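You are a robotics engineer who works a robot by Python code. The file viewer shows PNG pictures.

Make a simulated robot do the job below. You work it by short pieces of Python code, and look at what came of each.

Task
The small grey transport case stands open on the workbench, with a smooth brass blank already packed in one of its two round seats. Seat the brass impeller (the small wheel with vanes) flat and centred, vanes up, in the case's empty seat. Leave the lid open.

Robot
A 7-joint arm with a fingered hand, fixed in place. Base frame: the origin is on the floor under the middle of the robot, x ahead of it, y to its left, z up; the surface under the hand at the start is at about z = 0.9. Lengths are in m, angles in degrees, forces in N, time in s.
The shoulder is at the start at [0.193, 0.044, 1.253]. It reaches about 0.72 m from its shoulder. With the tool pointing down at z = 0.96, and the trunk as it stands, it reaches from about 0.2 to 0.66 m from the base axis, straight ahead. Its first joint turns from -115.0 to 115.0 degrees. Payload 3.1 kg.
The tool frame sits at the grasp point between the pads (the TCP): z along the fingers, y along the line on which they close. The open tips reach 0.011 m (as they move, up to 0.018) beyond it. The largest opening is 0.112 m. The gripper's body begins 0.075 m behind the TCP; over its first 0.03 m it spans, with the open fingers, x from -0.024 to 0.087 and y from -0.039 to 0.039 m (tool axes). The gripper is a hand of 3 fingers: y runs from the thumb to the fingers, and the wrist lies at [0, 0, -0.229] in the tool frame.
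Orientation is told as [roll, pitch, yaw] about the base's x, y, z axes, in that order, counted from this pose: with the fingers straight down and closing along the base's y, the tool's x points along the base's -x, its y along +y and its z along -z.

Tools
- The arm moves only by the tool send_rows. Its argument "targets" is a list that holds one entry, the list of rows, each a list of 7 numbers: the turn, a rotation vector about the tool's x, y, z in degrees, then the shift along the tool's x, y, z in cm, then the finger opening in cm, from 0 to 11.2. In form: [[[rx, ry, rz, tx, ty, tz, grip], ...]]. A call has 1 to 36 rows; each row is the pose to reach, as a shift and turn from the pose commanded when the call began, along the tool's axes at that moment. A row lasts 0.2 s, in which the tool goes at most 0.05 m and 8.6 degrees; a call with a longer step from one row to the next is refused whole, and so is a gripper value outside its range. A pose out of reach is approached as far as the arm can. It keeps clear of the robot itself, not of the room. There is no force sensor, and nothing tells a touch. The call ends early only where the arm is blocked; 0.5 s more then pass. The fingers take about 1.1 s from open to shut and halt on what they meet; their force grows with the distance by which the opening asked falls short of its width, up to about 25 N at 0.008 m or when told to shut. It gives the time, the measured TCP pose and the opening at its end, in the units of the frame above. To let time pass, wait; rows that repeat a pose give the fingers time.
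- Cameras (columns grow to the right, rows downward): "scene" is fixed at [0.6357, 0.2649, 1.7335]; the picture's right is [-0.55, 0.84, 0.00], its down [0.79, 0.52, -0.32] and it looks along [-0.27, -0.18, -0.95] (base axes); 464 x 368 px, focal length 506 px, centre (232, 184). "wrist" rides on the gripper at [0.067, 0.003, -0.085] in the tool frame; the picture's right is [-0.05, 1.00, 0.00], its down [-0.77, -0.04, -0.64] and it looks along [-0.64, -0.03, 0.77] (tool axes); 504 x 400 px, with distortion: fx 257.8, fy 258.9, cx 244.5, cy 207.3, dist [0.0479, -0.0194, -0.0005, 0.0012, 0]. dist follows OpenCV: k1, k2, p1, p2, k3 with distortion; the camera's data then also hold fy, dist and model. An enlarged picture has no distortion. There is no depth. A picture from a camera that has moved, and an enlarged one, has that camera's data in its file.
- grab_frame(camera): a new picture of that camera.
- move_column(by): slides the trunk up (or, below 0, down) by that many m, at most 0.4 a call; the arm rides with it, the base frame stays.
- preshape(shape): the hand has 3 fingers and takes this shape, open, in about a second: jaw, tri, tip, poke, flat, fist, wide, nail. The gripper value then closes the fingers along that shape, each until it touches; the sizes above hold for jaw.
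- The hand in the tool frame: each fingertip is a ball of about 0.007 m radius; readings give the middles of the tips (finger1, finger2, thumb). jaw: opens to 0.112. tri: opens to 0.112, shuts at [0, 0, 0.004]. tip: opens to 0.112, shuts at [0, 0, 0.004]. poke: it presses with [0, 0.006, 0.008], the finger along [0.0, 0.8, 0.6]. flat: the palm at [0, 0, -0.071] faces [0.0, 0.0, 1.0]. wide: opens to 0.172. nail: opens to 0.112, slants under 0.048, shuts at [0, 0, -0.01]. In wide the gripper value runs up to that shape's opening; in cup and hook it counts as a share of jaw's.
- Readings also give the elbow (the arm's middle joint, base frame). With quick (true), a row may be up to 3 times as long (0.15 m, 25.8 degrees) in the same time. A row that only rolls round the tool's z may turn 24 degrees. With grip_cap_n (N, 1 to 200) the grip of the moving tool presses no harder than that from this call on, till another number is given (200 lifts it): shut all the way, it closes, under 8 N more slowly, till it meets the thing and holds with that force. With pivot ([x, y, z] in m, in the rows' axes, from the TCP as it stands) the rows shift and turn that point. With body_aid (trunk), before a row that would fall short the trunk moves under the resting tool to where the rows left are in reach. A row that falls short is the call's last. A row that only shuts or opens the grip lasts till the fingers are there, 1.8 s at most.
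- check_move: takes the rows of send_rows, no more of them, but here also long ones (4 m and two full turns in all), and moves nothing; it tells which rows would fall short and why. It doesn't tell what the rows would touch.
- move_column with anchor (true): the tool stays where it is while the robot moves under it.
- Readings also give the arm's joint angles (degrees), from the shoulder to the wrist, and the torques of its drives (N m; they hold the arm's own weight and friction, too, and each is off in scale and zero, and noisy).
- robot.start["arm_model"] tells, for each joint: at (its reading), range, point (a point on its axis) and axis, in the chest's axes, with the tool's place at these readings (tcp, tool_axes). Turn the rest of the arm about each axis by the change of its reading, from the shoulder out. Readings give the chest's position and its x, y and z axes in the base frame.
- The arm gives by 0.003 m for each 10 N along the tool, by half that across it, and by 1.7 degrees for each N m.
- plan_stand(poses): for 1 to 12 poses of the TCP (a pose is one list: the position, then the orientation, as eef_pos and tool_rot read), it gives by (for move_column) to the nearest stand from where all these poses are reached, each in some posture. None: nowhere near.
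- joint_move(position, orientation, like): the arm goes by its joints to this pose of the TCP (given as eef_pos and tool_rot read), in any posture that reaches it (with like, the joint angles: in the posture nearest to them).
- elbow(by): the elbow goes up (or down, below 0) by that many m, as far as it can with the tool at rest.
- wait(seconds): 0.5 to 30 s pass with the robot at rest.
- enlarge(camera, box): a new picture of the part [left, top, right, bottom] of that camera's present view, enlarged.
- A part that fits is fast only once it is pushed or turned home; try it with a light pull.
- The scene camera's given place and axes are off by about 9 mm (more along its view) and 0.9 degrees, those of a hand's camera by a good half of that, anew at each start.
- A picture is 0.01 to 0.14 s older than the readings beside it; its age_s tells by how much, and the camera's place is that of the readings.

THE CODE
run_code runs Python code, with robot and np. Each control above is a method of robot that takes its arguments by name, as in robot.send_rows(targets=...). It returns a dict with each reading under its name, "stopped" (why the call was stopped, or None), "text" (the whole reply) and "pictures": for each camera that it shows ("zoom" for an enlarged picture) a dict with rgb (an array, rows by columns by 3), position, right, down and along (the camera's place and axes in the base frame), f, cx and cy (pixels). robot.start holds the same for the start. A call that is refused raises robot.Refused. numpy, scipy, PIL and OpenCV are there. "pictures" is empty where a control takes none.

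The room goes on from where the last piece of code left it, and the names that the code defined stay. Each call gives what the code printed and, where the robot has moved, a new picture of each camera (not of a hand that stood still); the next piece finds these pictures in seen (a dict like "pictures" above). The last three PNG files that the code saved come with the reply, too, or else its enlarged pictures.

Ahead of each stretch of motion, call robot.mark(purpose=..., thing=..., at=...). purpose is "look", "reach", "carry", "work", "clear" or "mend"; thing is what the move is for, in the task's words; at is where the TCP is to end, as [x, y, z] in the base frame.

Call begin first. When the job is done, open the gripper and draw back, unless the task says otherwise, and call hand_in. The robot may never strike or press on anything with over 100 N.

Request:
begin()

```text
The code runs in /workdir/runs/start0.
time: 0.0
eef_pos: [0.3909, 0.3229, 1.1192]
tool_rot: [-0.1, 0.1, 0.1]
opening: 0.1121
shape: jaw
fingertips: [[0.0102, 0.0625, 0.0056], [-0.0101, 0.062, 0.005], [0.0001, -0.063, 0.0041]]
joint angles: [-18.0, -36.7, 28.1, 100.5, 0.0, 51.4, -35.4]
joint torques: [-0.34, 0.63, -6.35, -2.89, 0.05, 0.04, -0.03]
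elbow: [0.2734, 0.1581, 1.4663]
trunk travel left (down, up): [-0.85, 0.14]
chest position: [0.0021, 0.0039, 1.2725]
chest axes: [[1.0, 0.0002, -0.0013], [-0.0002, 1.0, -0.0026], [0.0013, 0.0026, 1.0]]
at 0 s; pictures: scene, wrist
```

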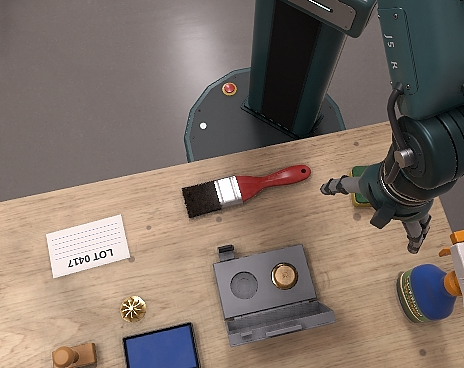

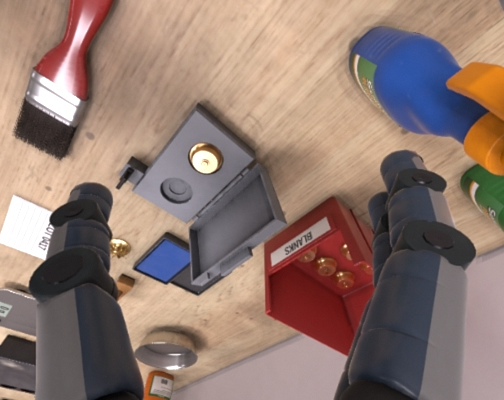

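```python
from PIL import Image
s=robot.start
print({k:v for k,v in s.items() if k not in('pictures','text')})
for c,p in s['pictures'].items():
    print(c,{k:v for k,v in p.items() if k!='rgb'})
z1=robot.enlarge(camera='scene',box=[103,278,163,338])
z2=robot.enlarge(camera='scene',box=[200,230,350,355])
z3=robot.enlarge(camera='wrist',box=[100,90,300,300])
for z in (z1,z2,z3):
    print({k:v for k,v in z['pictures']['zoom'].items() if k!='rgb'}, z['pictures']['zoom']['rgb'].shape)
```

```text
{'stopped': None, 'time': 0.0, 'eef_pos': [0.3909, 0.3229, 1.1192], 'tool_rot': [-0.1, 0.1, 0.1], 'opening': 0.1121, 'shape': 'jaw', 'fingertips': [[0.0102, 0.0625, 0.0056], [-0.0101, 0.062, 0.005], [0.0001, -0.063, 0.0041]], 'joint angles': [-18.0, -36.7, 28.1, 100.5, 0.0, 51.4, -35.4], 'joint torques': [-0.34, 0.63, -6.35, -2.89, 0.05, 0.04, -0.03], 'elbow': [0.2734, 0.1581, 1.4663], 'trunk travel left (down, up)': [-0.85, 0.14], 'chest position': [0.0021, 0.0039, 1.2725], 'chest axes': [[1.0, 0.0002, -0.0013], [-0.0002, 1.0, -0.0026], [0.0013, 0.0026, 1.0]], 'arm_model': {'at': [-17.97, -36.67, 28.08, 100.48, 0.05, 51.36, -35.4], 'range': [[-112.0, 112.0], [-135.0, 135.0], [-18.0, 155.0], [2.0, 147.0], [-164.0, 164.0], [-115.0, 115.0], [-172.0, 172.0]], 'point': [[0.0585, -0.003, -0.0998], [0.1916, 0.0399, -0.0195], [0.1915, 0.0399, 0.0005], [0.2725, 0.1538, 0.1929], [0.3175, 0.2172, 0.174], [0.3875, 0.316, 0.078], [0.3877, 0.3163, 0.008]], 'axis': [[0.0013, 0.0026, -1.0], [0.0013, 0.0026, -1.0], [-0.8155, 0.5788, 0.0005], [-0.8155, 0.5788, 0.0005], [0.4534, 0.6393, -0.6211], [-0.8152, 0.5792, 0.0011], [0.0016, 0.0041, -1.0]], 'slides': [False, False, False, False, False, False, False], 'tcp': [0.3879, 0.3169, -0.1507], 'tool_axes': [[-1.0, -0.0002, -0.0016], [-0.0002, 1.0, 0.0041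], [0.0016, 0.0041, -1.0]]}}
scene {'position': array([0.6357, 0.2649, 1.7335]), 'right': array([-0.5472,  0.837 ,  0.    ]), 'down': array([ 0.7925,  0.5181, -0.3217]), 'along': array([-0.2693, -0.176 , -0.9468]), 'f': 505.5, 'cx': 232.0, 'cy': 184.0, 'age_s': 0.046}
wrist {'position': array([0.3219, 0.326 , 1.206 ]), 'right': array([ 4.560e-02,  9.989e-01, -6.000e-04]), 'down': array([ 0.772 , -0.0349,  0.6346]), 'along': array([ 0.634 , -0.0293, -0.7728]), 'f': 257.8, 'cx': 244.5, 'cy': 207.3, 'fy': 258.9, 'dist': array([ 0.0479, -0.0194, -0.0005,  0.0012,  0.    ]), 'model': 'radial', 'age_s': 0.045}
{'position': array([0.6357, 0.2649, 1.7335]), 'right': array([-0.5472,  0.837 ,  0.    ]), 'down': array([ 0.7925,  0.5181, -0.3217]), 'along': array([-0.2693, -0.176 , -0.9468]), 'f': 3100.6, 'cx': 839.2, 'cy': -576.5, 'age_s': 0.046} (368, 464, 3)
{'position': array([0.6357, 0.2649, 1.7335]), 'right': array([-0.5472,  0.837 ,  0.    ]), 'down': array([ 0.7925,  0.5181, -0.3217]), 'along': array([-0.2693, -0.176 , -0.9468]), 'f': 1488.3, 'cx': 105.4, 'cy': -135.4, 'age_s': 0.046} (368, 464, 3)
{'position': array([0.3219, 0.326 , 1.206 ]), 'right': array([ 4.560e-02,  9.989e-01, -6.000e-04]), 'down': array([ 0.772 , -0.0349,  0.6346]), 'along': array([ 0.634 , -0.0293, -0.7728]), 'f': 491.7, 'cx': 335.5, 'cy': 220.5, 'age_s': 0.045} (396, 504, 3)
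at 0 s; pictures: 002_zoom.png, 003_zoom.png, 004_zoom.png
```

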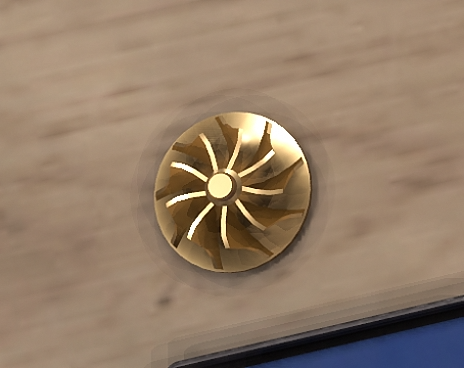

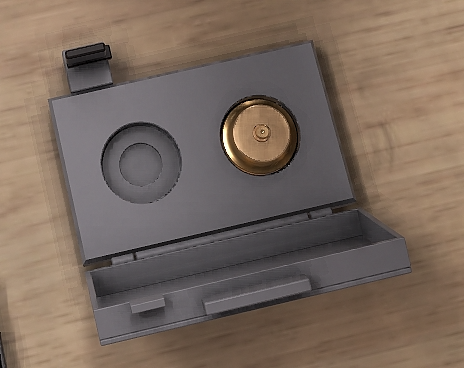

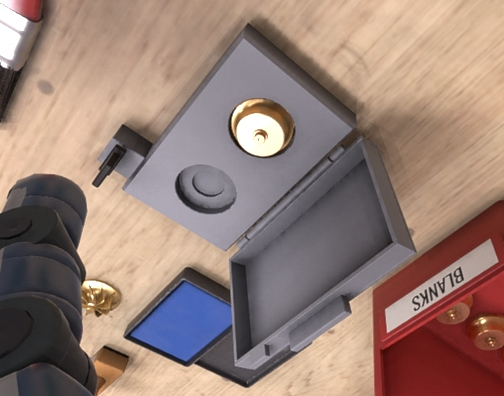

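```python
def save(img,name,scale=1):
    im=Image.fromarray(img)
    if scale!=1: im=im.resize((int(im.width*scale),int(im.height*scale)),Image.LANCZOS)
    im.save(name)
Z={}
Z['s_imp']=z1['pictures']['zoom'];Z['s_case']=z2['pictures']['zoom'];Z['w_case']=z3['pictures']['zoom']
Z['s_seat']=robot.enlarge(camera='scene',box=[222,250,304,315])['pictures']['zoom']
Z['w_seat']=robot.enlarge(camera='wrist',box=[140,130,240,215])['pictures']['zoom']
Z['w_imp']=robot.enlarge(camera='wrist',box=[85,215,165,280])['pictures']['zoom']
for k in('s_seat','w_seat','w_imp'):
    save(Z[k]['rgb'],k+'.png',2)
    print(k,{a:b for a,b in Z[k].items() if a!='rgb'},Z[k]['rgb'].shape)
```

```text
s_seat {'position': array([0.6357, 0.2649, 1.7335]), 'right': array([-0.5472,  0.837 ,  0.    ]), 'down': array([ 0.7925,  0.5181, -0.3217]), 'along': array([-0.2693, -0.176 , -0.9468]), 'f': 2860.6, 'cx': 56.6, 'cy': -373.4, 'age_s': 0.046} (368, 464, 3)
w_seat {'position': array([0.3219, 0.326 , 1.206 ]), 'right': array([ 4.560e-02,  9.989e-01, -6.000e-04]), 'down': array([ 0.772 , -0.0349,  0.6346]), 'along': array([ 0.634 , -0.0293, -0.7728]), 'f': 1210.2, 'cx': 506.3, 'cy': 359.5, 'age_s': 0.045} (396, 504, 3)
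w_imp {'position': array([0.3219, 0.326 , 1.206 ]), 'right': array([ 4.560e-02,  9.989e-01, -6.000e-04]), 'down': array([ 0.772 , -0.0349,  0.6346]), 'along': array([ 0.634 , -0.0293, -0.7728]), 'f': 1584.0, 'cx': 978.4, 'cy': -46.7, 'age_s': 0.045} (396, 504, 3)
at 0 s; pictures: s_seat.png, w_seat.png, w_imp.png
```

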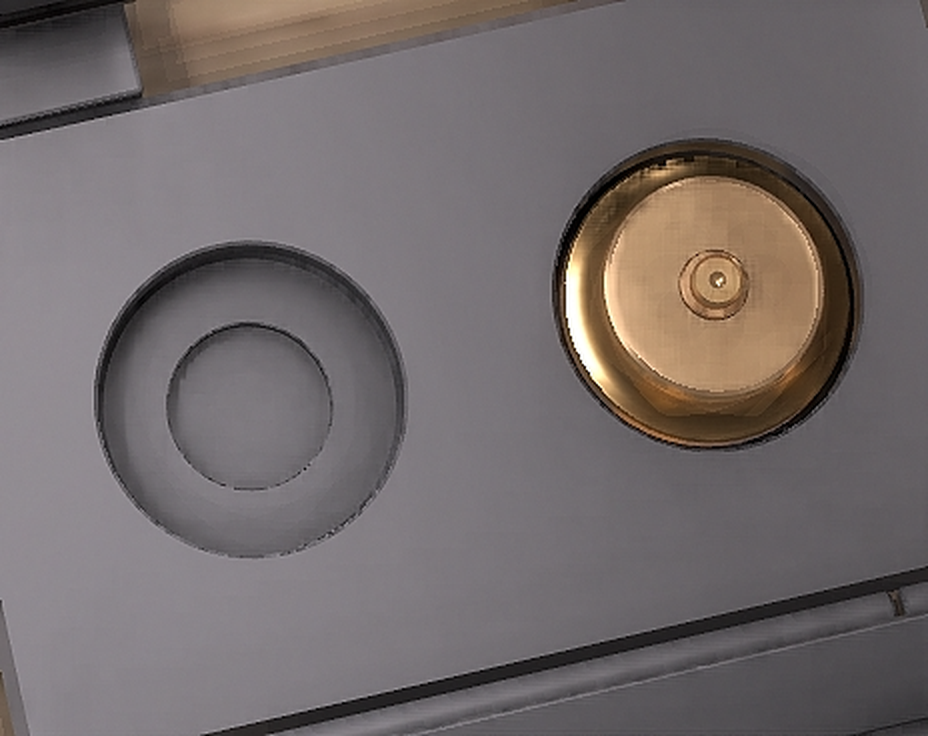

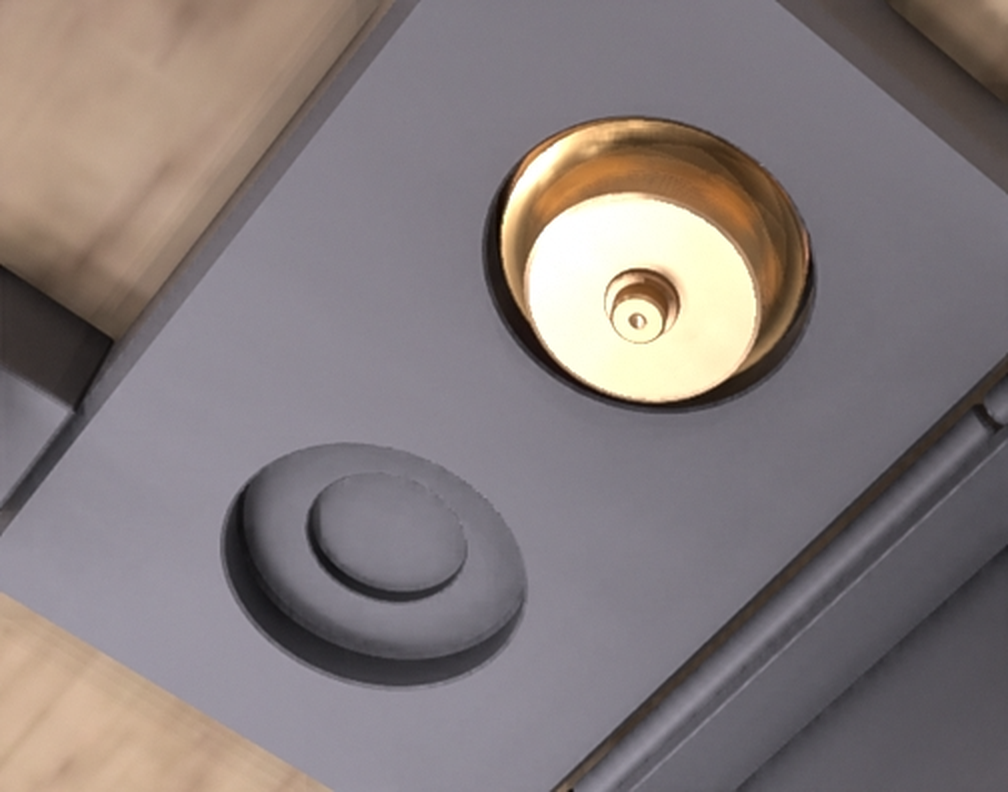

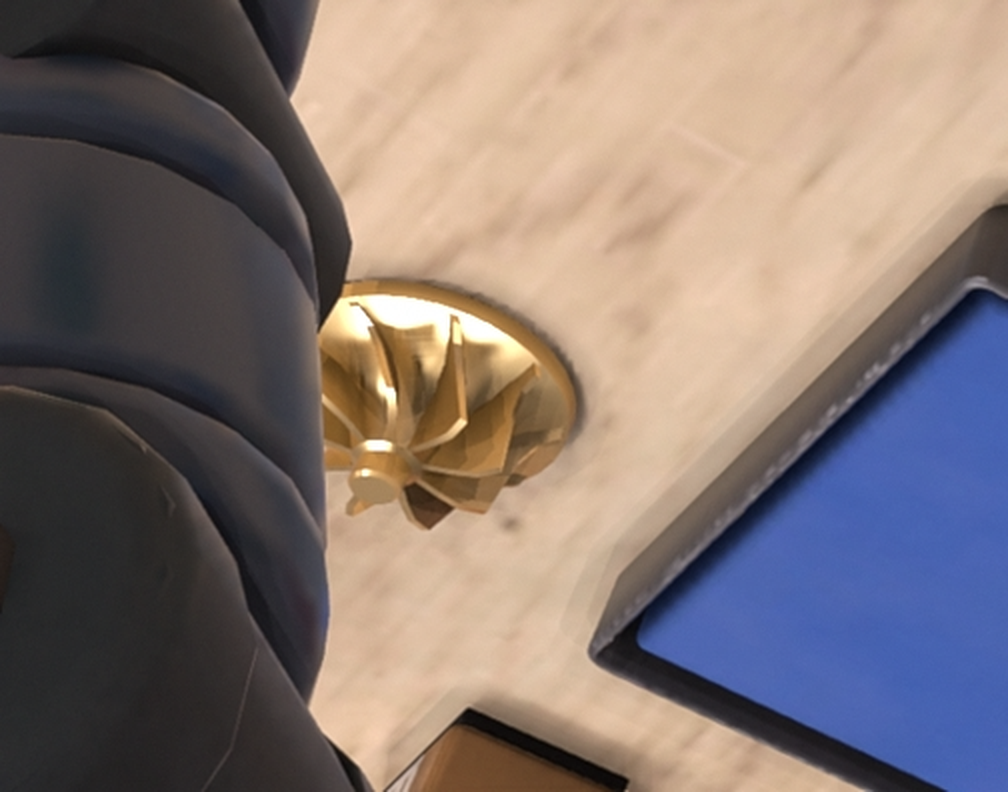

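```python
def ray(p,u,v):
    d=np.array(p['along'])+np.array(p['right'])*(u-p['cx'])/p['f']+np.array(p['down'])*(v-p['cy'])/p.get('fy',p['f'])
    return np.array(p['position']),d/np.linalg.norm(d)
def tri(rs):
    A=np.zeros((3,3));b=np.zeros(3)
    for o,d in rs:
        M=np.eye(3)-np.outer(d,d);A+=M;b+=M@o
    x=np.linalg.solve(A,b)
    return x,[np.linalg.norm((np.eye(3)-np.outer(d,d))@(x-o)) for o,d in rs]
def onz(p,u,v,z):
    o,d=ray(p,u,v);return o+d*(z-o[2])/d[2]
def proj(p,X):
    r=np.array(X)-p['position'];zz=r@p['along']
    return np.array([p['cx']+p['f']*(r@p['right'])/zz,p['cy']+p.get('fy',p['f'])*(r@p['down'])/zz])
np.set_printoptions(precision=4,suppress=True)
print('blank tip',tri([ray(Z['s_seat'],717/2,281/2),ray(Z['w_seat'],638/2,321/2)]))
print('blank top',tri([ray(Z['s_seat'],714/2,286/2),ray(Z['w_seat'],642/2,297/2)]))
print('seat rim',tri([ray(Z['s_seat'],251/2,399/2),ray(Z['w_seat'],374/2,566/2)]))
print('seat inner',tri([ray(Z['s_seat'],249/2,405/2),ray(Z['w_seat'],387/2,537/2)]))
print('imp tip',tri([ray(Z['s_imp'],220,186),ray(Z['w_imp'],373/2,486/2)]))
for nm,a,b in [('c1',(312,40),(249,23)),('c2',(50,99),(124,188)),('c3',(83,262),(226,250)),('c4',(355,200),(356,125)),('lid1',(411,270),(416,253)),('lid2',(100,343),(237,368))]:
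    print(nm,tri([ray(Z['s_case'],*a),ray(Z['w_case'],*b)]))
for z in (0.9,):
    print(onz(Z['s_imp'],233,192,z),np.linalg.norm(onz(Z['s_imp'],155,192,z)-onz(Z['s_imp'],311,192,z)))
```

```text
blank tip (array([0.4857, 0.2685, 0.919 ]), [np.float64(0.0008234345353829846), np.float64(0.0008234345353829417)])
blank top (array([0.4855, 0.2685, 0.913 ]), [np.float64(0.000910630349331958), np.float64(0.0009106303493318296)])
seat rim (array([0.5338, 0.2206, 0.9063]), [np.float64(0.0018300652964025966), np.float64(0.0018300652964024946)])
seat inner (array([0.5338, 0.2207, 0.8984]), [np.float64(0.0015270877388592864), np.float64(0.0015270877388592501)])
imp tip (array([0.662 , 0.0885, 0.9102]), [np.float64(0.00362496544085318), np.float64(0.0036249654408531786)])
c1 (array([0.4196, 0.2664, 0.8879]), [np.float64(0.0004675149513007344), np.float64(0.0004675149513007162)])
c2 (array([0.5315, 0.1587, 0.904 ]), [np.float64(0.0020505515287854536), np.float64(0.0020505515287856067)])
c3 (array([0.5957, 0.2235, 0.9061]), [np.float64(0.001167048923926587), np.float64(0.0011670489239265737)])
c4 (array([0.4868, 0.3318, 0.9017]), [np.float64(0.0006960295308850147), np.float64(0.0006960295308850121)])
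lid1 (array([0.5179, 0.3628, 0.999 ]), [np.float64(0.0005884288779075341), np.float64(0.0005884288779075902)])
lid2 (array([0.625 , 0.2489, 1.0012]), [np.float64(0.007519914563198135), np.float64(0.0075199145631983134)])
[0.6634 0.0934 0.9   ] 0.04085168715675314
at 0 s; pictures: none, as the robot has not moved
```

```python
from scipy.spatial.transform import Rotation as Rot
R0=np.diag([-1.,1,-1])
def Rof(rpy): return Rot.from_euler('xyz',rpy,degrees=True).as_matrix()@R0
def rpyof(R): return Rot.from_matrix(R@R0.T).as_euler('xyz',degrees=True)
for pit in (0,-3,-5,-8,-10,-15):
    print(pit,Rof([0,pit,10])[:,2])
    try:
        r=robot.plan_stand(poses=[[0.663,0.09,0.90,0,pit,10],[0.663,0.09,0.95,0,pit,10],[0.534,0.22,0.91,0,pit,40]])
        print(r['text'])
    except Exception as e: print(e)
Z['s_near']=robot.enlarge(camera='scene',box=[30,200,250,368])['pictures']['zoom']
save(Z['s_near']['rgb'],'s_near.png',2)
Z['w_left']=robot.enlarge(camera='wrist',box=[0,170,290,400])['pictures']['zoom']
save(Z['w_left']['rgb'],'w_left.png',2)
```

```text
0 [ 0.  0. -1.]
by: None
-3 [ 0.0515  0.0091 -0.9986]
by: -0.1
-5 [ 0.0858  0.0151 -0.9962]
by: -0.1
-8 [ 0.1371  0.0242 -0.9903]
by: -0.1
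-10 [ 0.171   0.0302 -0.9848]
by: -0.1
-15 [ 0.2549  0.0449 -0.9659]
by: -0.1
at 0 s; pictures: scene, wrist, s_near.png, w_left.png
```

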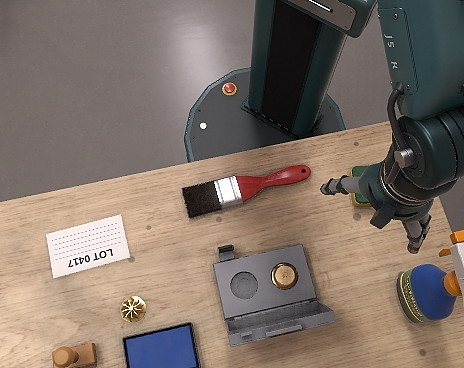

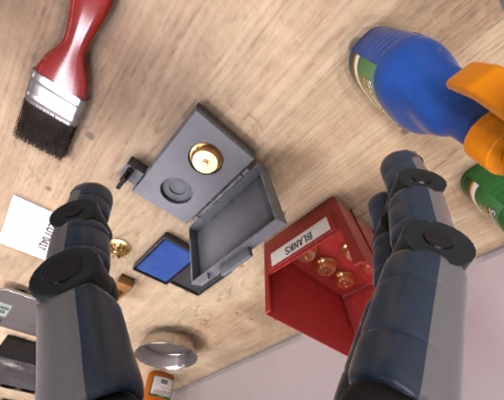

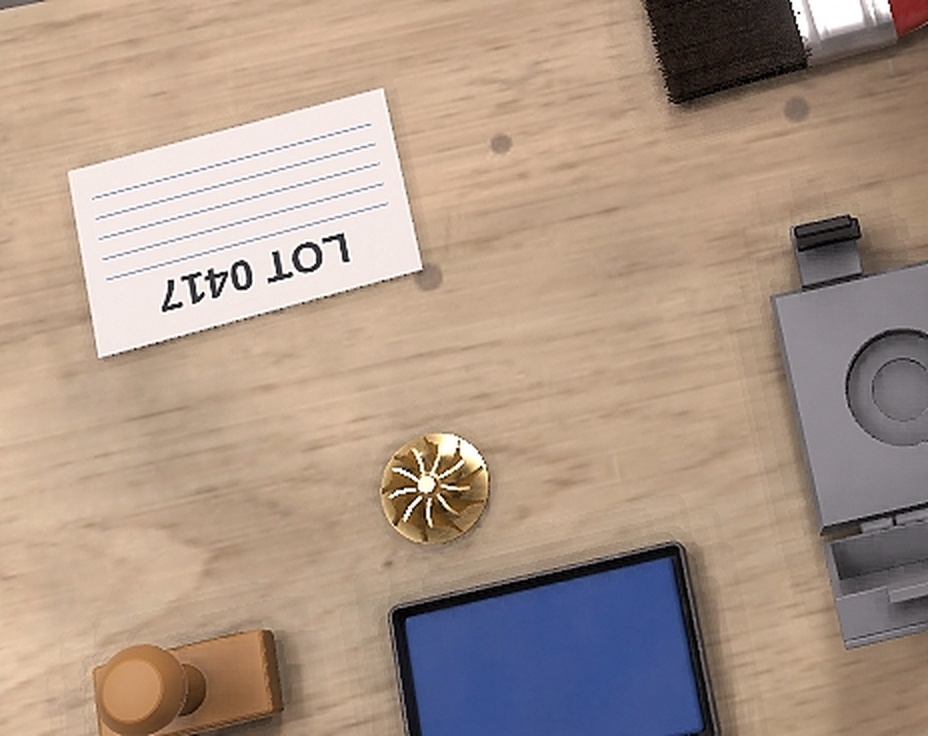

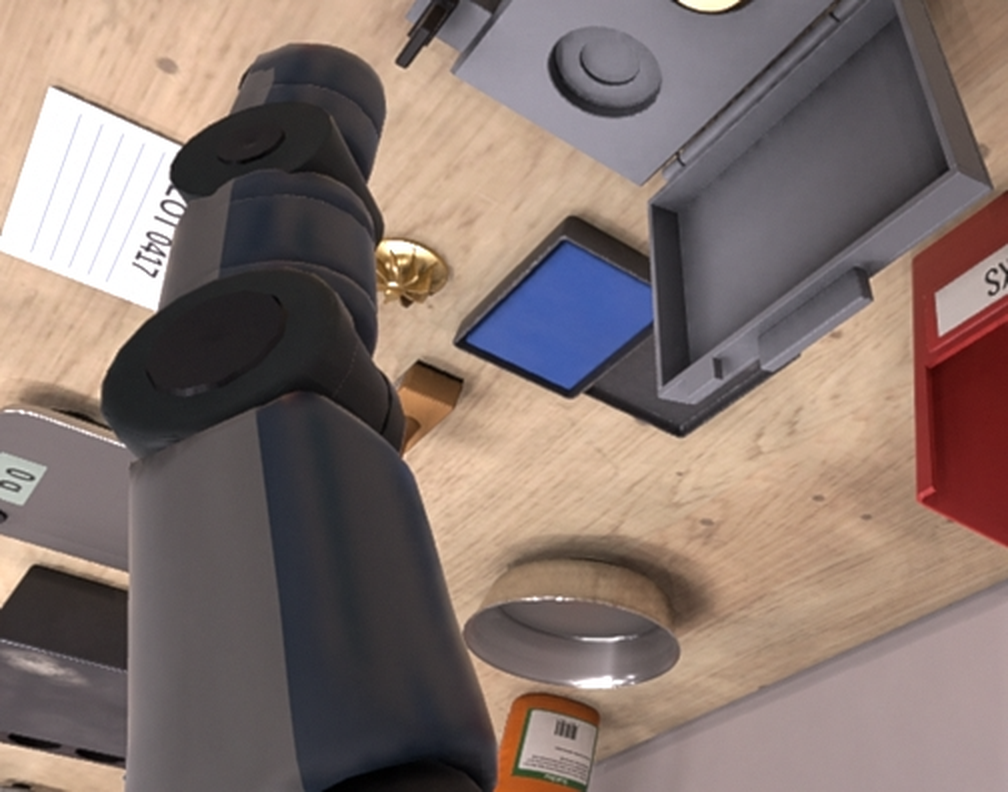

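```python
from scipy.spatial.transform import Slerp
cmd={'p':np.array(s['eef_pos']),'R':Rof(s['tool_rot']),'g':11.2}
def mkrows(poses):
    rows=[]
    for p,R,g in poses:
        rv=Rot.from_matrix(cmd['R'].T@R).as_rotvec(degrees=True)
        t=cmd['R'].T@(np.array(p)-cmd['p'])*100
        rows.append([*map(float,rv),*map(float,t),float(g)])
    return rows
def line(p1,R1,g1,n,p0=None,R0_=None,g0=None):
    p0=cmd['p'] if p0 is None else np.array(p0);Ra=cmd['R'] if R0_ is None else R0_;g0=cmd['g'] if g0 is None else g0
    sl=Slerp([0,1],Rot.from_matrix([Ra,R1]));out=[]
    for i in range(1,n+1):
        u=i/n;w=0.5*u+0.5*(0.5-0.5*np.cos(np.pi*u))
        out.append((p0+(np.array(p1)-p0)*w,sl(w).as_matrix(),g0+(g1-g0)*w))
    return out
def go(poses,**kw):
    r=robot.send_rows(targets=[mkrows(poses)],**kw)
    cmd['p'],cmd['R'],cmd['g']=np.array(poses[-1][0]),poses[-1][1],poses[-1][2]
    print(r['text']);print('cmd',cmd['p'],rpyof(cmd['R']))
    return r
Rg=Rof([0,-4,9])
P=line([0.650,0.089,1.08],Rg,6.0,11)
print(robot.check_move(targets=[mkrows(P)])['text'])
```

```text
every row is in reach
fingertips at the last pose, as now bent (base frame): [[0.629, 0.147, 1.075], [0.649, 0.15, 1.077], [0.658, 0.025, 1.077]]
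at 0 s; pictures: scene, wrist
```

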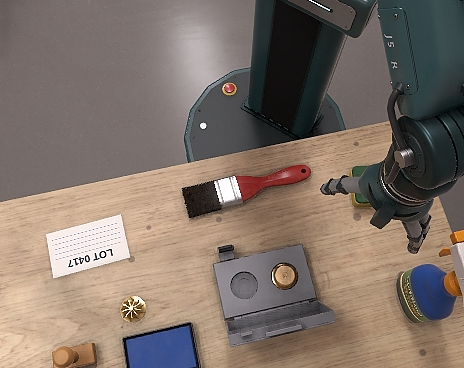

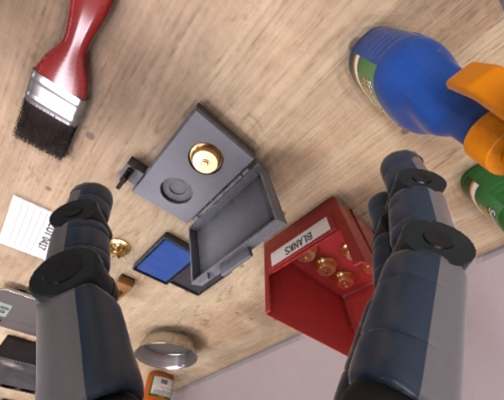

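```python
Z['s_hand']=robot.enlarge(camera='scene',box=[305,150,464,276])['pictures']['zoom']
save(Z['s_hand']['rgb'],'s_hand.png',2)
Z['w_full0']=robot.enlarge(camera='wrist',box=[0,0,504,400])['pictures']['zoom']
save(Z['w_full0']['rgb'],'w_full0.png',2)
S0=s['pictures']['scene'];W0=s['pictures']['wrist']
print(tri([ray(S0,452,238),ray(W0,449,83)]))
print({a:b for a,b in Z['w_full0'].items() if a!='rgb'})
Rs=Rof(s['tool_rot'])
for t in s['fingertips']:
    X=np.array(s['eef_pos'])+Rs@np.array(t)
    print(X,proj(Z['s_hand'],X)*2,proj(Z['w_full0'],X)*2)
```

```text
(array([0.3559, 0.424 , 1.0771]), [np.float64(0.00450962259157477), np.float64(0.004509622591574791)])
{'position': array([0.3219, 0.326 , 1.206 ]), 'right': array([ 0.0456,  0.9989, -0.0006]), 'down': array([ 0.772 , -0.0349,  0.6346]), 'along': array([ 0.634 , -0.0293, -0.7728]), 'f': 261.4, 'cx': 245.5, 'cy': 204.4, 'age_s': 0.045}
[0.3806 0.3854 1.1135] [692.081 476.353] [794.2839 333.1954]
[0.4009 0.3849 1.1141] [648.6451 552.5094] [764.6872 411.3517]
[0.3909 0.2599 1.1152] [161.0506 209.2416] [207.4429 399.6038]
at 0 s; pictures: s_hand.png, w_full0.png
```

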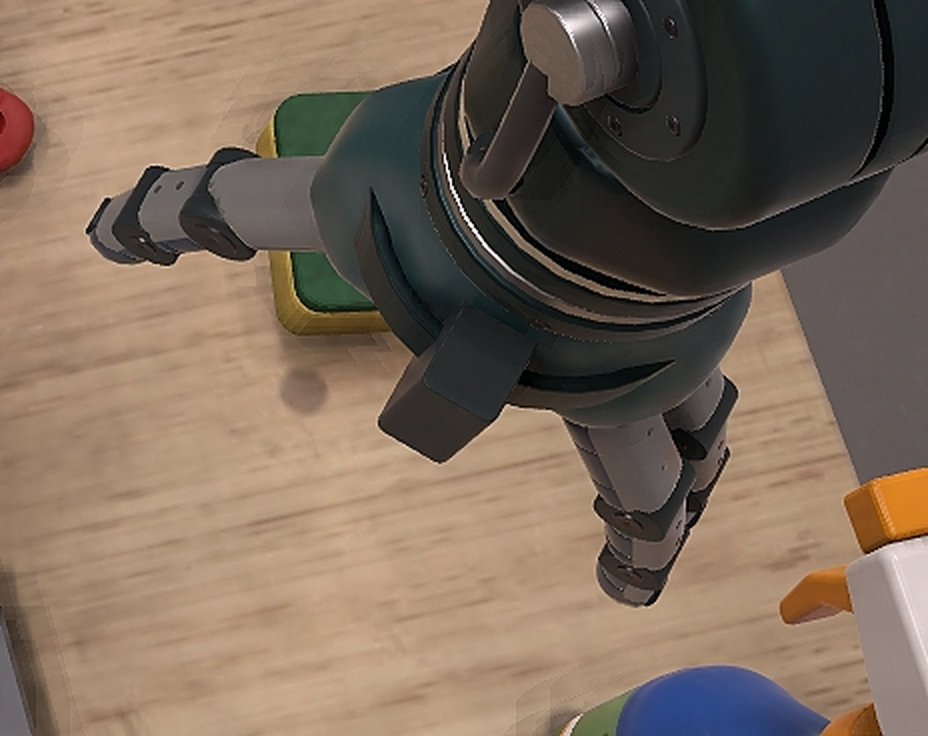

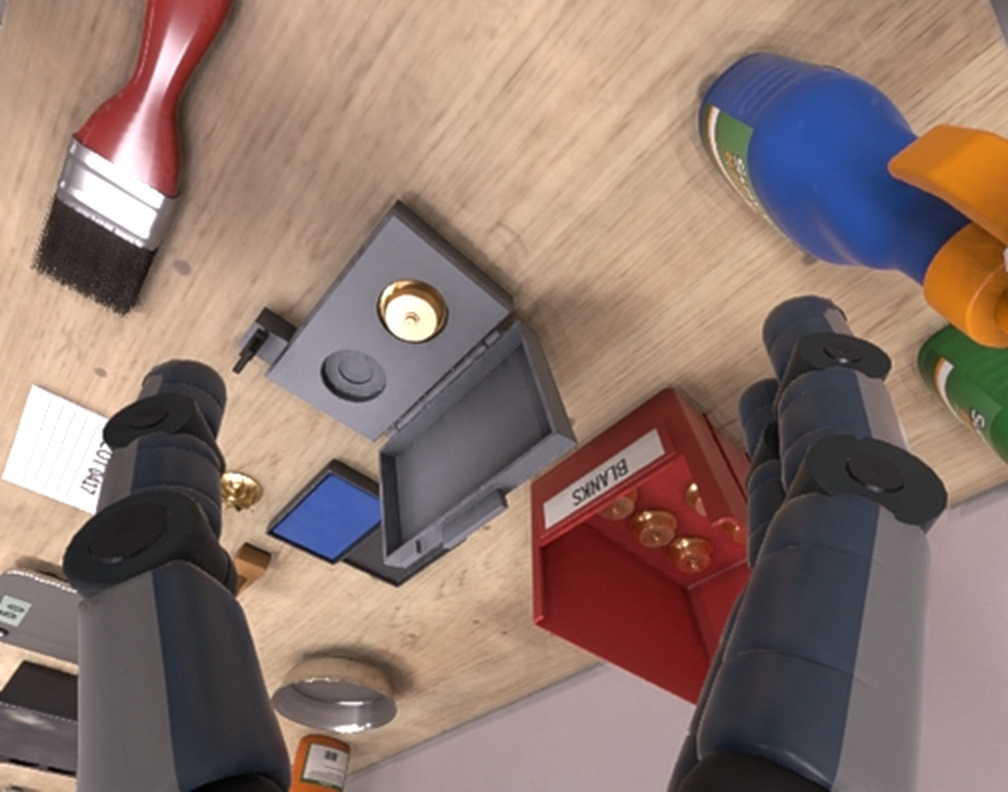

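```python
robot.mark(purpose='reach',thing='brass impeller',at=[0.66,0.09,0.90])
r=go(P)
V=[dict(r=s,w=W0,zf=Z['w_full0'])]
def snap(r,name):
    zf=robot.enlarge(camera='wrist',box=[0,0,504,400])['pictures']['zoom']
    V.append(dict(r=r,zf=zf));save(zf['rgb'],name+'.png',2);return zf
zf=snap(r,'w_full1')
print(proj(zf,[0.662,0.0885,0.90]))
```

```text
time: 2.7
eef_pos: [0.651, 0.0884, 1.0793]
tool_rot: [0.1, -3.7, 8.9]
opening: 0.065
shape: jaw
fingertips: [[0.0102, 0.0385, 0.0052], [-0.0103, 0.0387, 0.0054], [-0.0007, -0.0389, 0.0037]]
joint angles: [1.1, -12.4, 58.9, 53.8, -0.1, 63.4, -87.8]
joint torques: [0.01, 0.63, -9.04, -3.53, 0.1, 0.02, -0.02]
elbow: [0.4146, 0.0395, 1.3664]
joints allow a turn about the tool's z of: [270.0, -90.0]
trunk travel left (down, up): [-0.85, 0.14]
chest position: [0.0033, 0.0024, 1.2732]
chest axes: [[1.0, 0.0, -0.0025], [0.0, 1.0, -0.0015], [0.0025, 0.0015, 1.0]]
cmd [0.65  0.089 1.08 ] [-0. -4.  9.]
[242.7908  81.3751]
at 3 s; pictures: scene, wrist, w_full1.png
```

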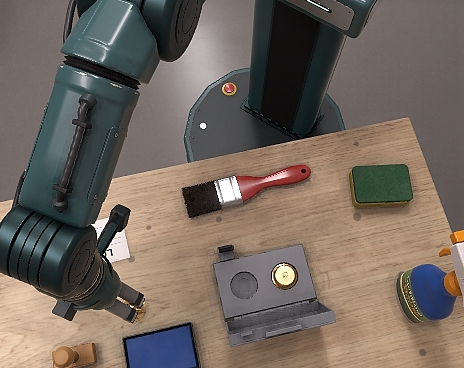

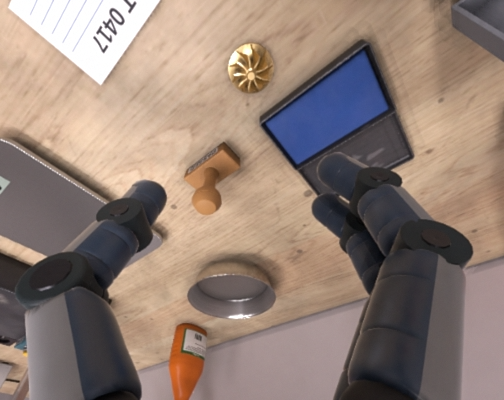

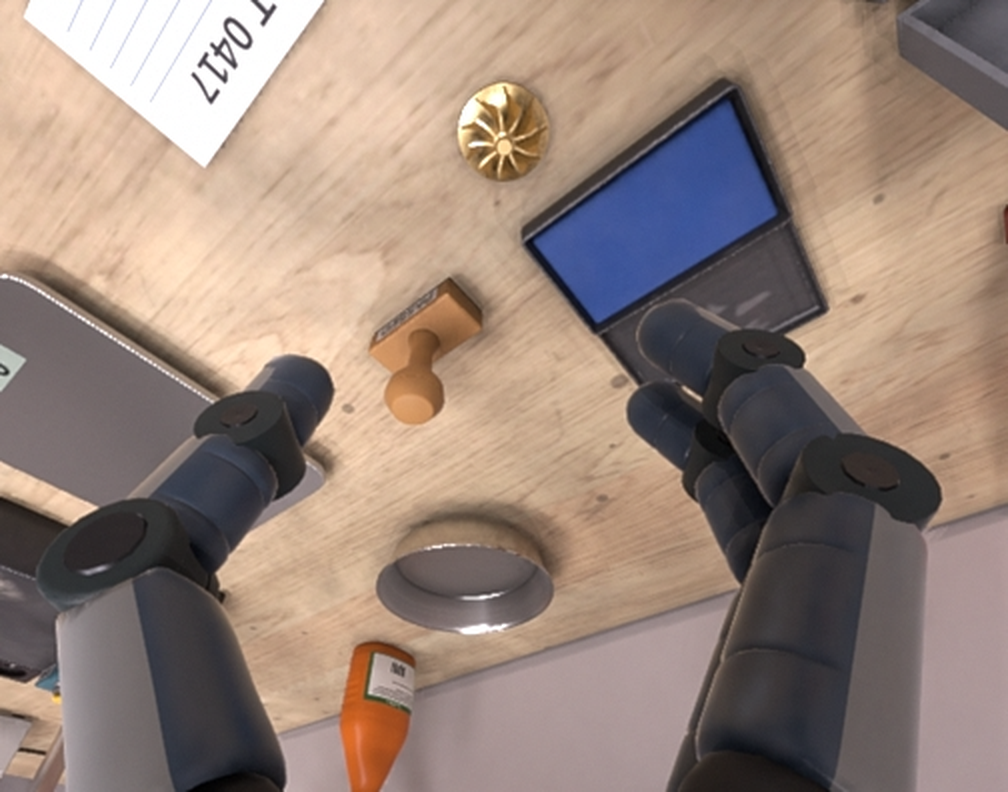

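```python
Z['w1_imp']=robot.enlarge(camera='wrist',box=[208,35,292,101])['pictures']['zoom']
save(Z['w1_imp']['rgb'],'w1_imp.png',2)
Z['s1_hand']=robot.enlarge(camera='scene',box=[80,260,180,340])['pictures']['zoom']
save(Z['s1_hand']['rgb'],'s1_hand.png',2)
print({a:b for a,b in Z['w1_imp'].items() if a!='rgb'})
print(tri([ray(zf,504/2,146/2),ray(Z['w_imp'],373/2,486/2)]))
print(tri([ray(zf,504/2,146/2),ray(Z['s_imp'],220,186)]))
print('pad corner',tri([ray(zf,523/2,234/2),ray(Z['w_imp'],591/2,655/2)]))
R1=Rof(r['tool_rot'])
for t in r['fingertips']:
    X=np.array(r['eef_pos'])+R1@np.array(t)
    print(X,proj(Z['s1_hand'],X)*2,proj(zf,X)*2)
```

```text
{'position': array([0.5781, 0.0809, 1.1591]), 'right': array([-0.1109,  0.9938,  0.0031]), 'down': array([0.7246, 0.0787, 0.6847]), 'along': array([ 0.6803,  0.0781, -0.7288]), 'f': 1560.2, 'cx': 219.4, 'cy': 1024.6, 'age_s': 0.043}
(array([0.6472, 0.0948, 0.9223]), [np.float64(9.791682768471749e-05), np.float64(9.791682768462214e-05)])
(array([0.66  , 0.0926, 0.8939]), [np.float64(0.005889415777344019), np.float64(0.005889415777344148)])
pad corner (array([0.6872, 0.11  , 0.9194]), [np.float64(0.0013118967826597583), np.float64(0.0013118967826597576)])
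[0.6353 0.1249 1.0735] [565.0741 299.4796] [676.3896 340.534 ]
[0.6555 0.1283 1.0746] [496.2324 436.3483] [660.5789 417.6244]
[0.6579 0.0501 1.0756] [ 38.8736 139.0803] [306.9587 400.6999]
at 3 s; pictures: w1_imp.png, s1_hand.png
```

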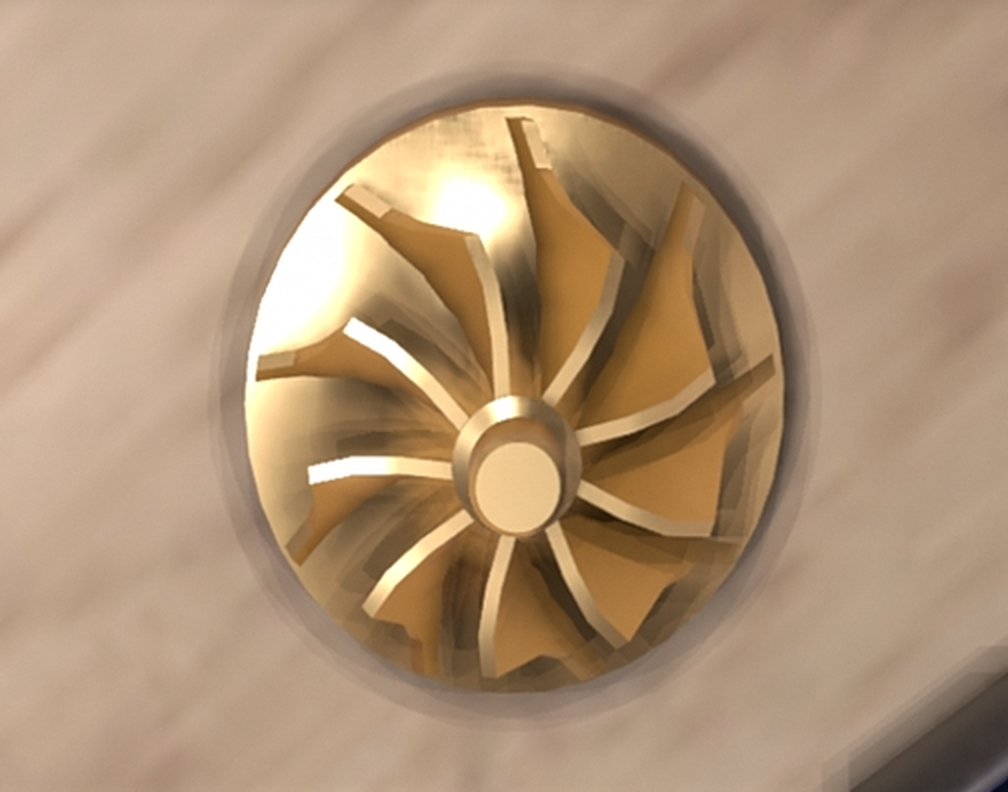

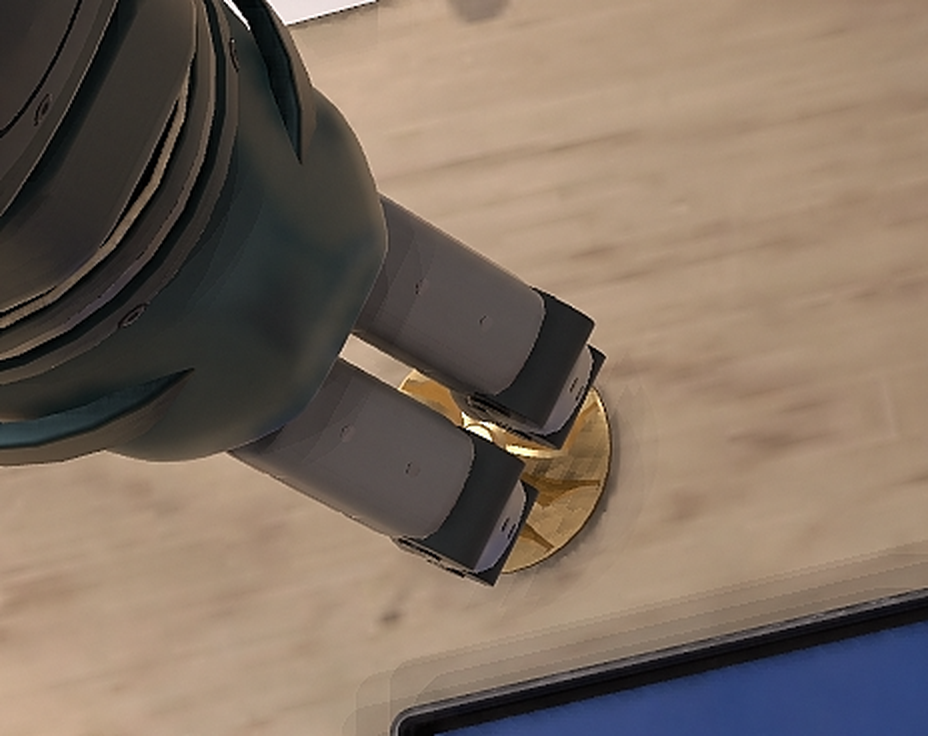

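```python
r=robot.move_column(by=-0.1)
print(r['text'])
cmd['p']=cmd['p']+np.array([0,0,-0.1])
zf=snap(r,'w_full2')
uv=proj(zf,[0.647,0.0948,0.91]);print(uv)
Z['w2_imp']=robot.enlarge(camera='wrist',box=[int(uv[0]-63),int(uv[1]-50),int(uv[0]+63),int(uv[1]+50)])['pictures']['zoom']
save(Z['w2_imp']['rgb'],'w2_imp.png',2)
```

```text
time: 4.6
eef_pos: [0.652, 0.0881, 0.9804]
tool_rot: [0.1, -4.0, 8.9]
opening: 0.0596
shape: jaw
fingertips: [[0.0105, 0.0365, 0.0046], [-0.0098, 0.0362, 0.0041], [-0.0006, -0.0387, 0.0046]]
joint angles: [1.4, -12.7, 58.9, 53.9, 0.0, 63.1, -87.7]
joint torques: [-1.03, 0.98, -9.02, -3.46, 0.06, -0.12, -0.03]
elbow: [0.4145, 0.0379, 1.2667]
trunk travel left (down, up): [-0.75, 0.24]
chest position: [0.0023, 0.0022, 1.174]
chest axes: [[1.0, 0.0, -0.0022], [0.0, 1.0, -0.0014], [0.0022, 0.0014, 1.0]]
[255.6794 115.8387]
at 5 s; pictures: scene, wrist, w_full2.png, w2_imp.png
```

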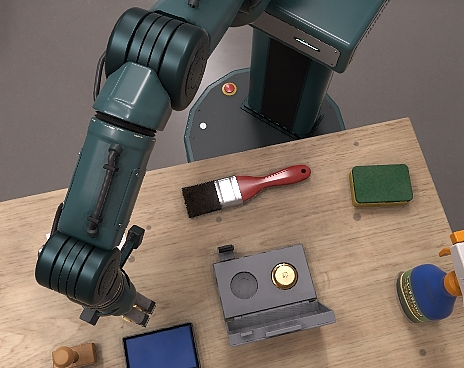

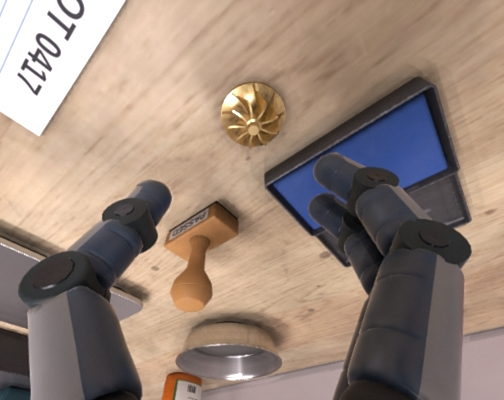

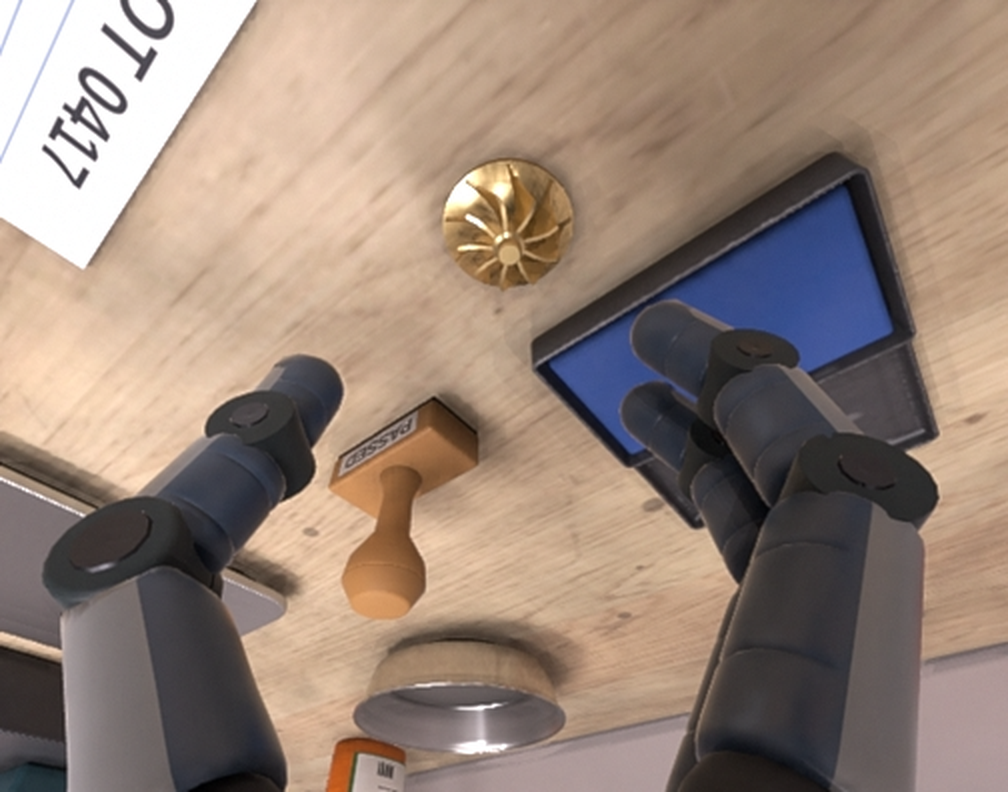

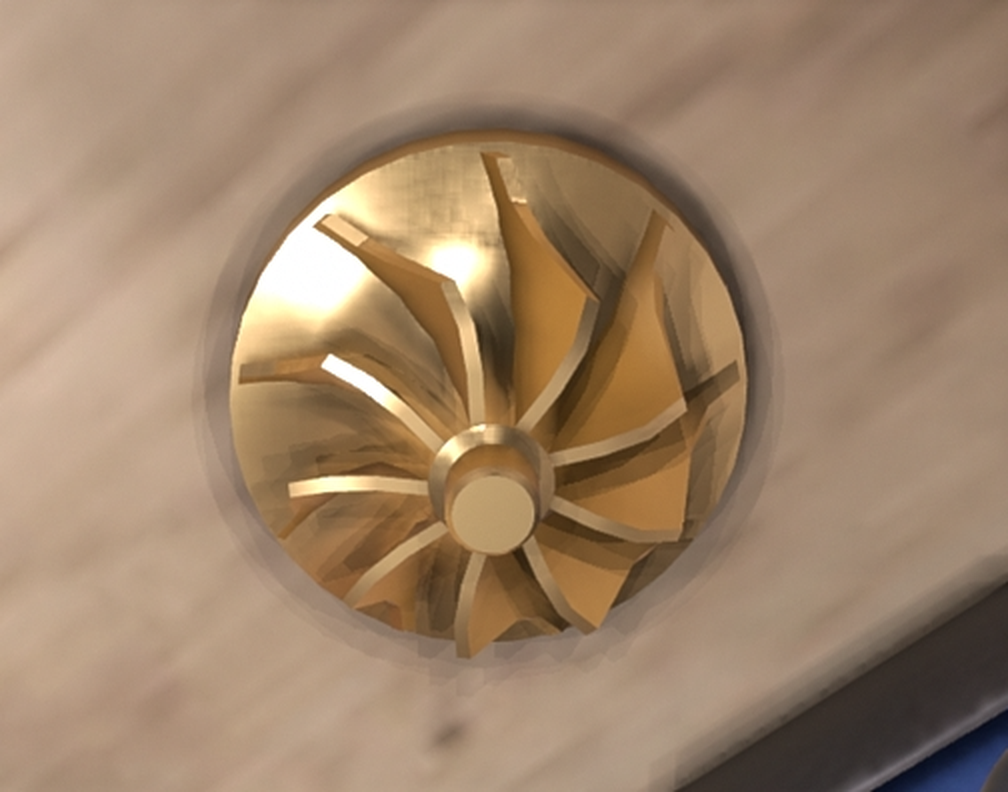

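```python
Z['w2_th']=robot.enlarge(camera='wrist',box=[110,165,194,231])['pictures']['zoom']
Z['w2_f']=robot.enlarge(camera='wrist',box=[285,140,411,240])['pictures']['zoom']
R2=Rof(r['tool_rot'])
import cv2
for k in('w2_th','w2_f'):
    im=cv2.resize((255*(Z[k]['rgb']/255.)**0.6).astype(np.uint8),None,fx=2,fy=2,interpolation=cv2.INTER_CUBIC)
    for t in r['fingertips']:
        X=np.array(r['eef_pos'])+R2@np.array(t)
        uv=proj(Z[k],X)*2;d=(X-Z[k]['position'])@Z[k]['along']
        print(k,uv,0.007*Z[k]['f']*2/d)
        cv2.circle(im,tuple(int(a) for a in uv),int(0.007*Z[k]['f']*2/d),(255,0,0),1)
    save(im,k+'.png')
print(r['fingertips'])
```

```text
w2_th [2660.1174   92.599 ] 208.15903080277073
w2_th [2564.1511  561.1978] 185.9192883397884
w2_th [534.9705 430.2864] 191.3905256301764
w2_f [383.7054 258.0907] 137.5200330064177
w2_f [320.3054 567.67  ] 122.82737179556982
w2_f [-1020.2705   481.1835] 126.44193864793472
[[0.0105, 0.0365, 0.0046], [-0.0098, 0.0362, 0.0041], [-0.0006, -0.0387, 0.0046]]
at 5 s; pictures: w2_th.png, w2_f.png
```

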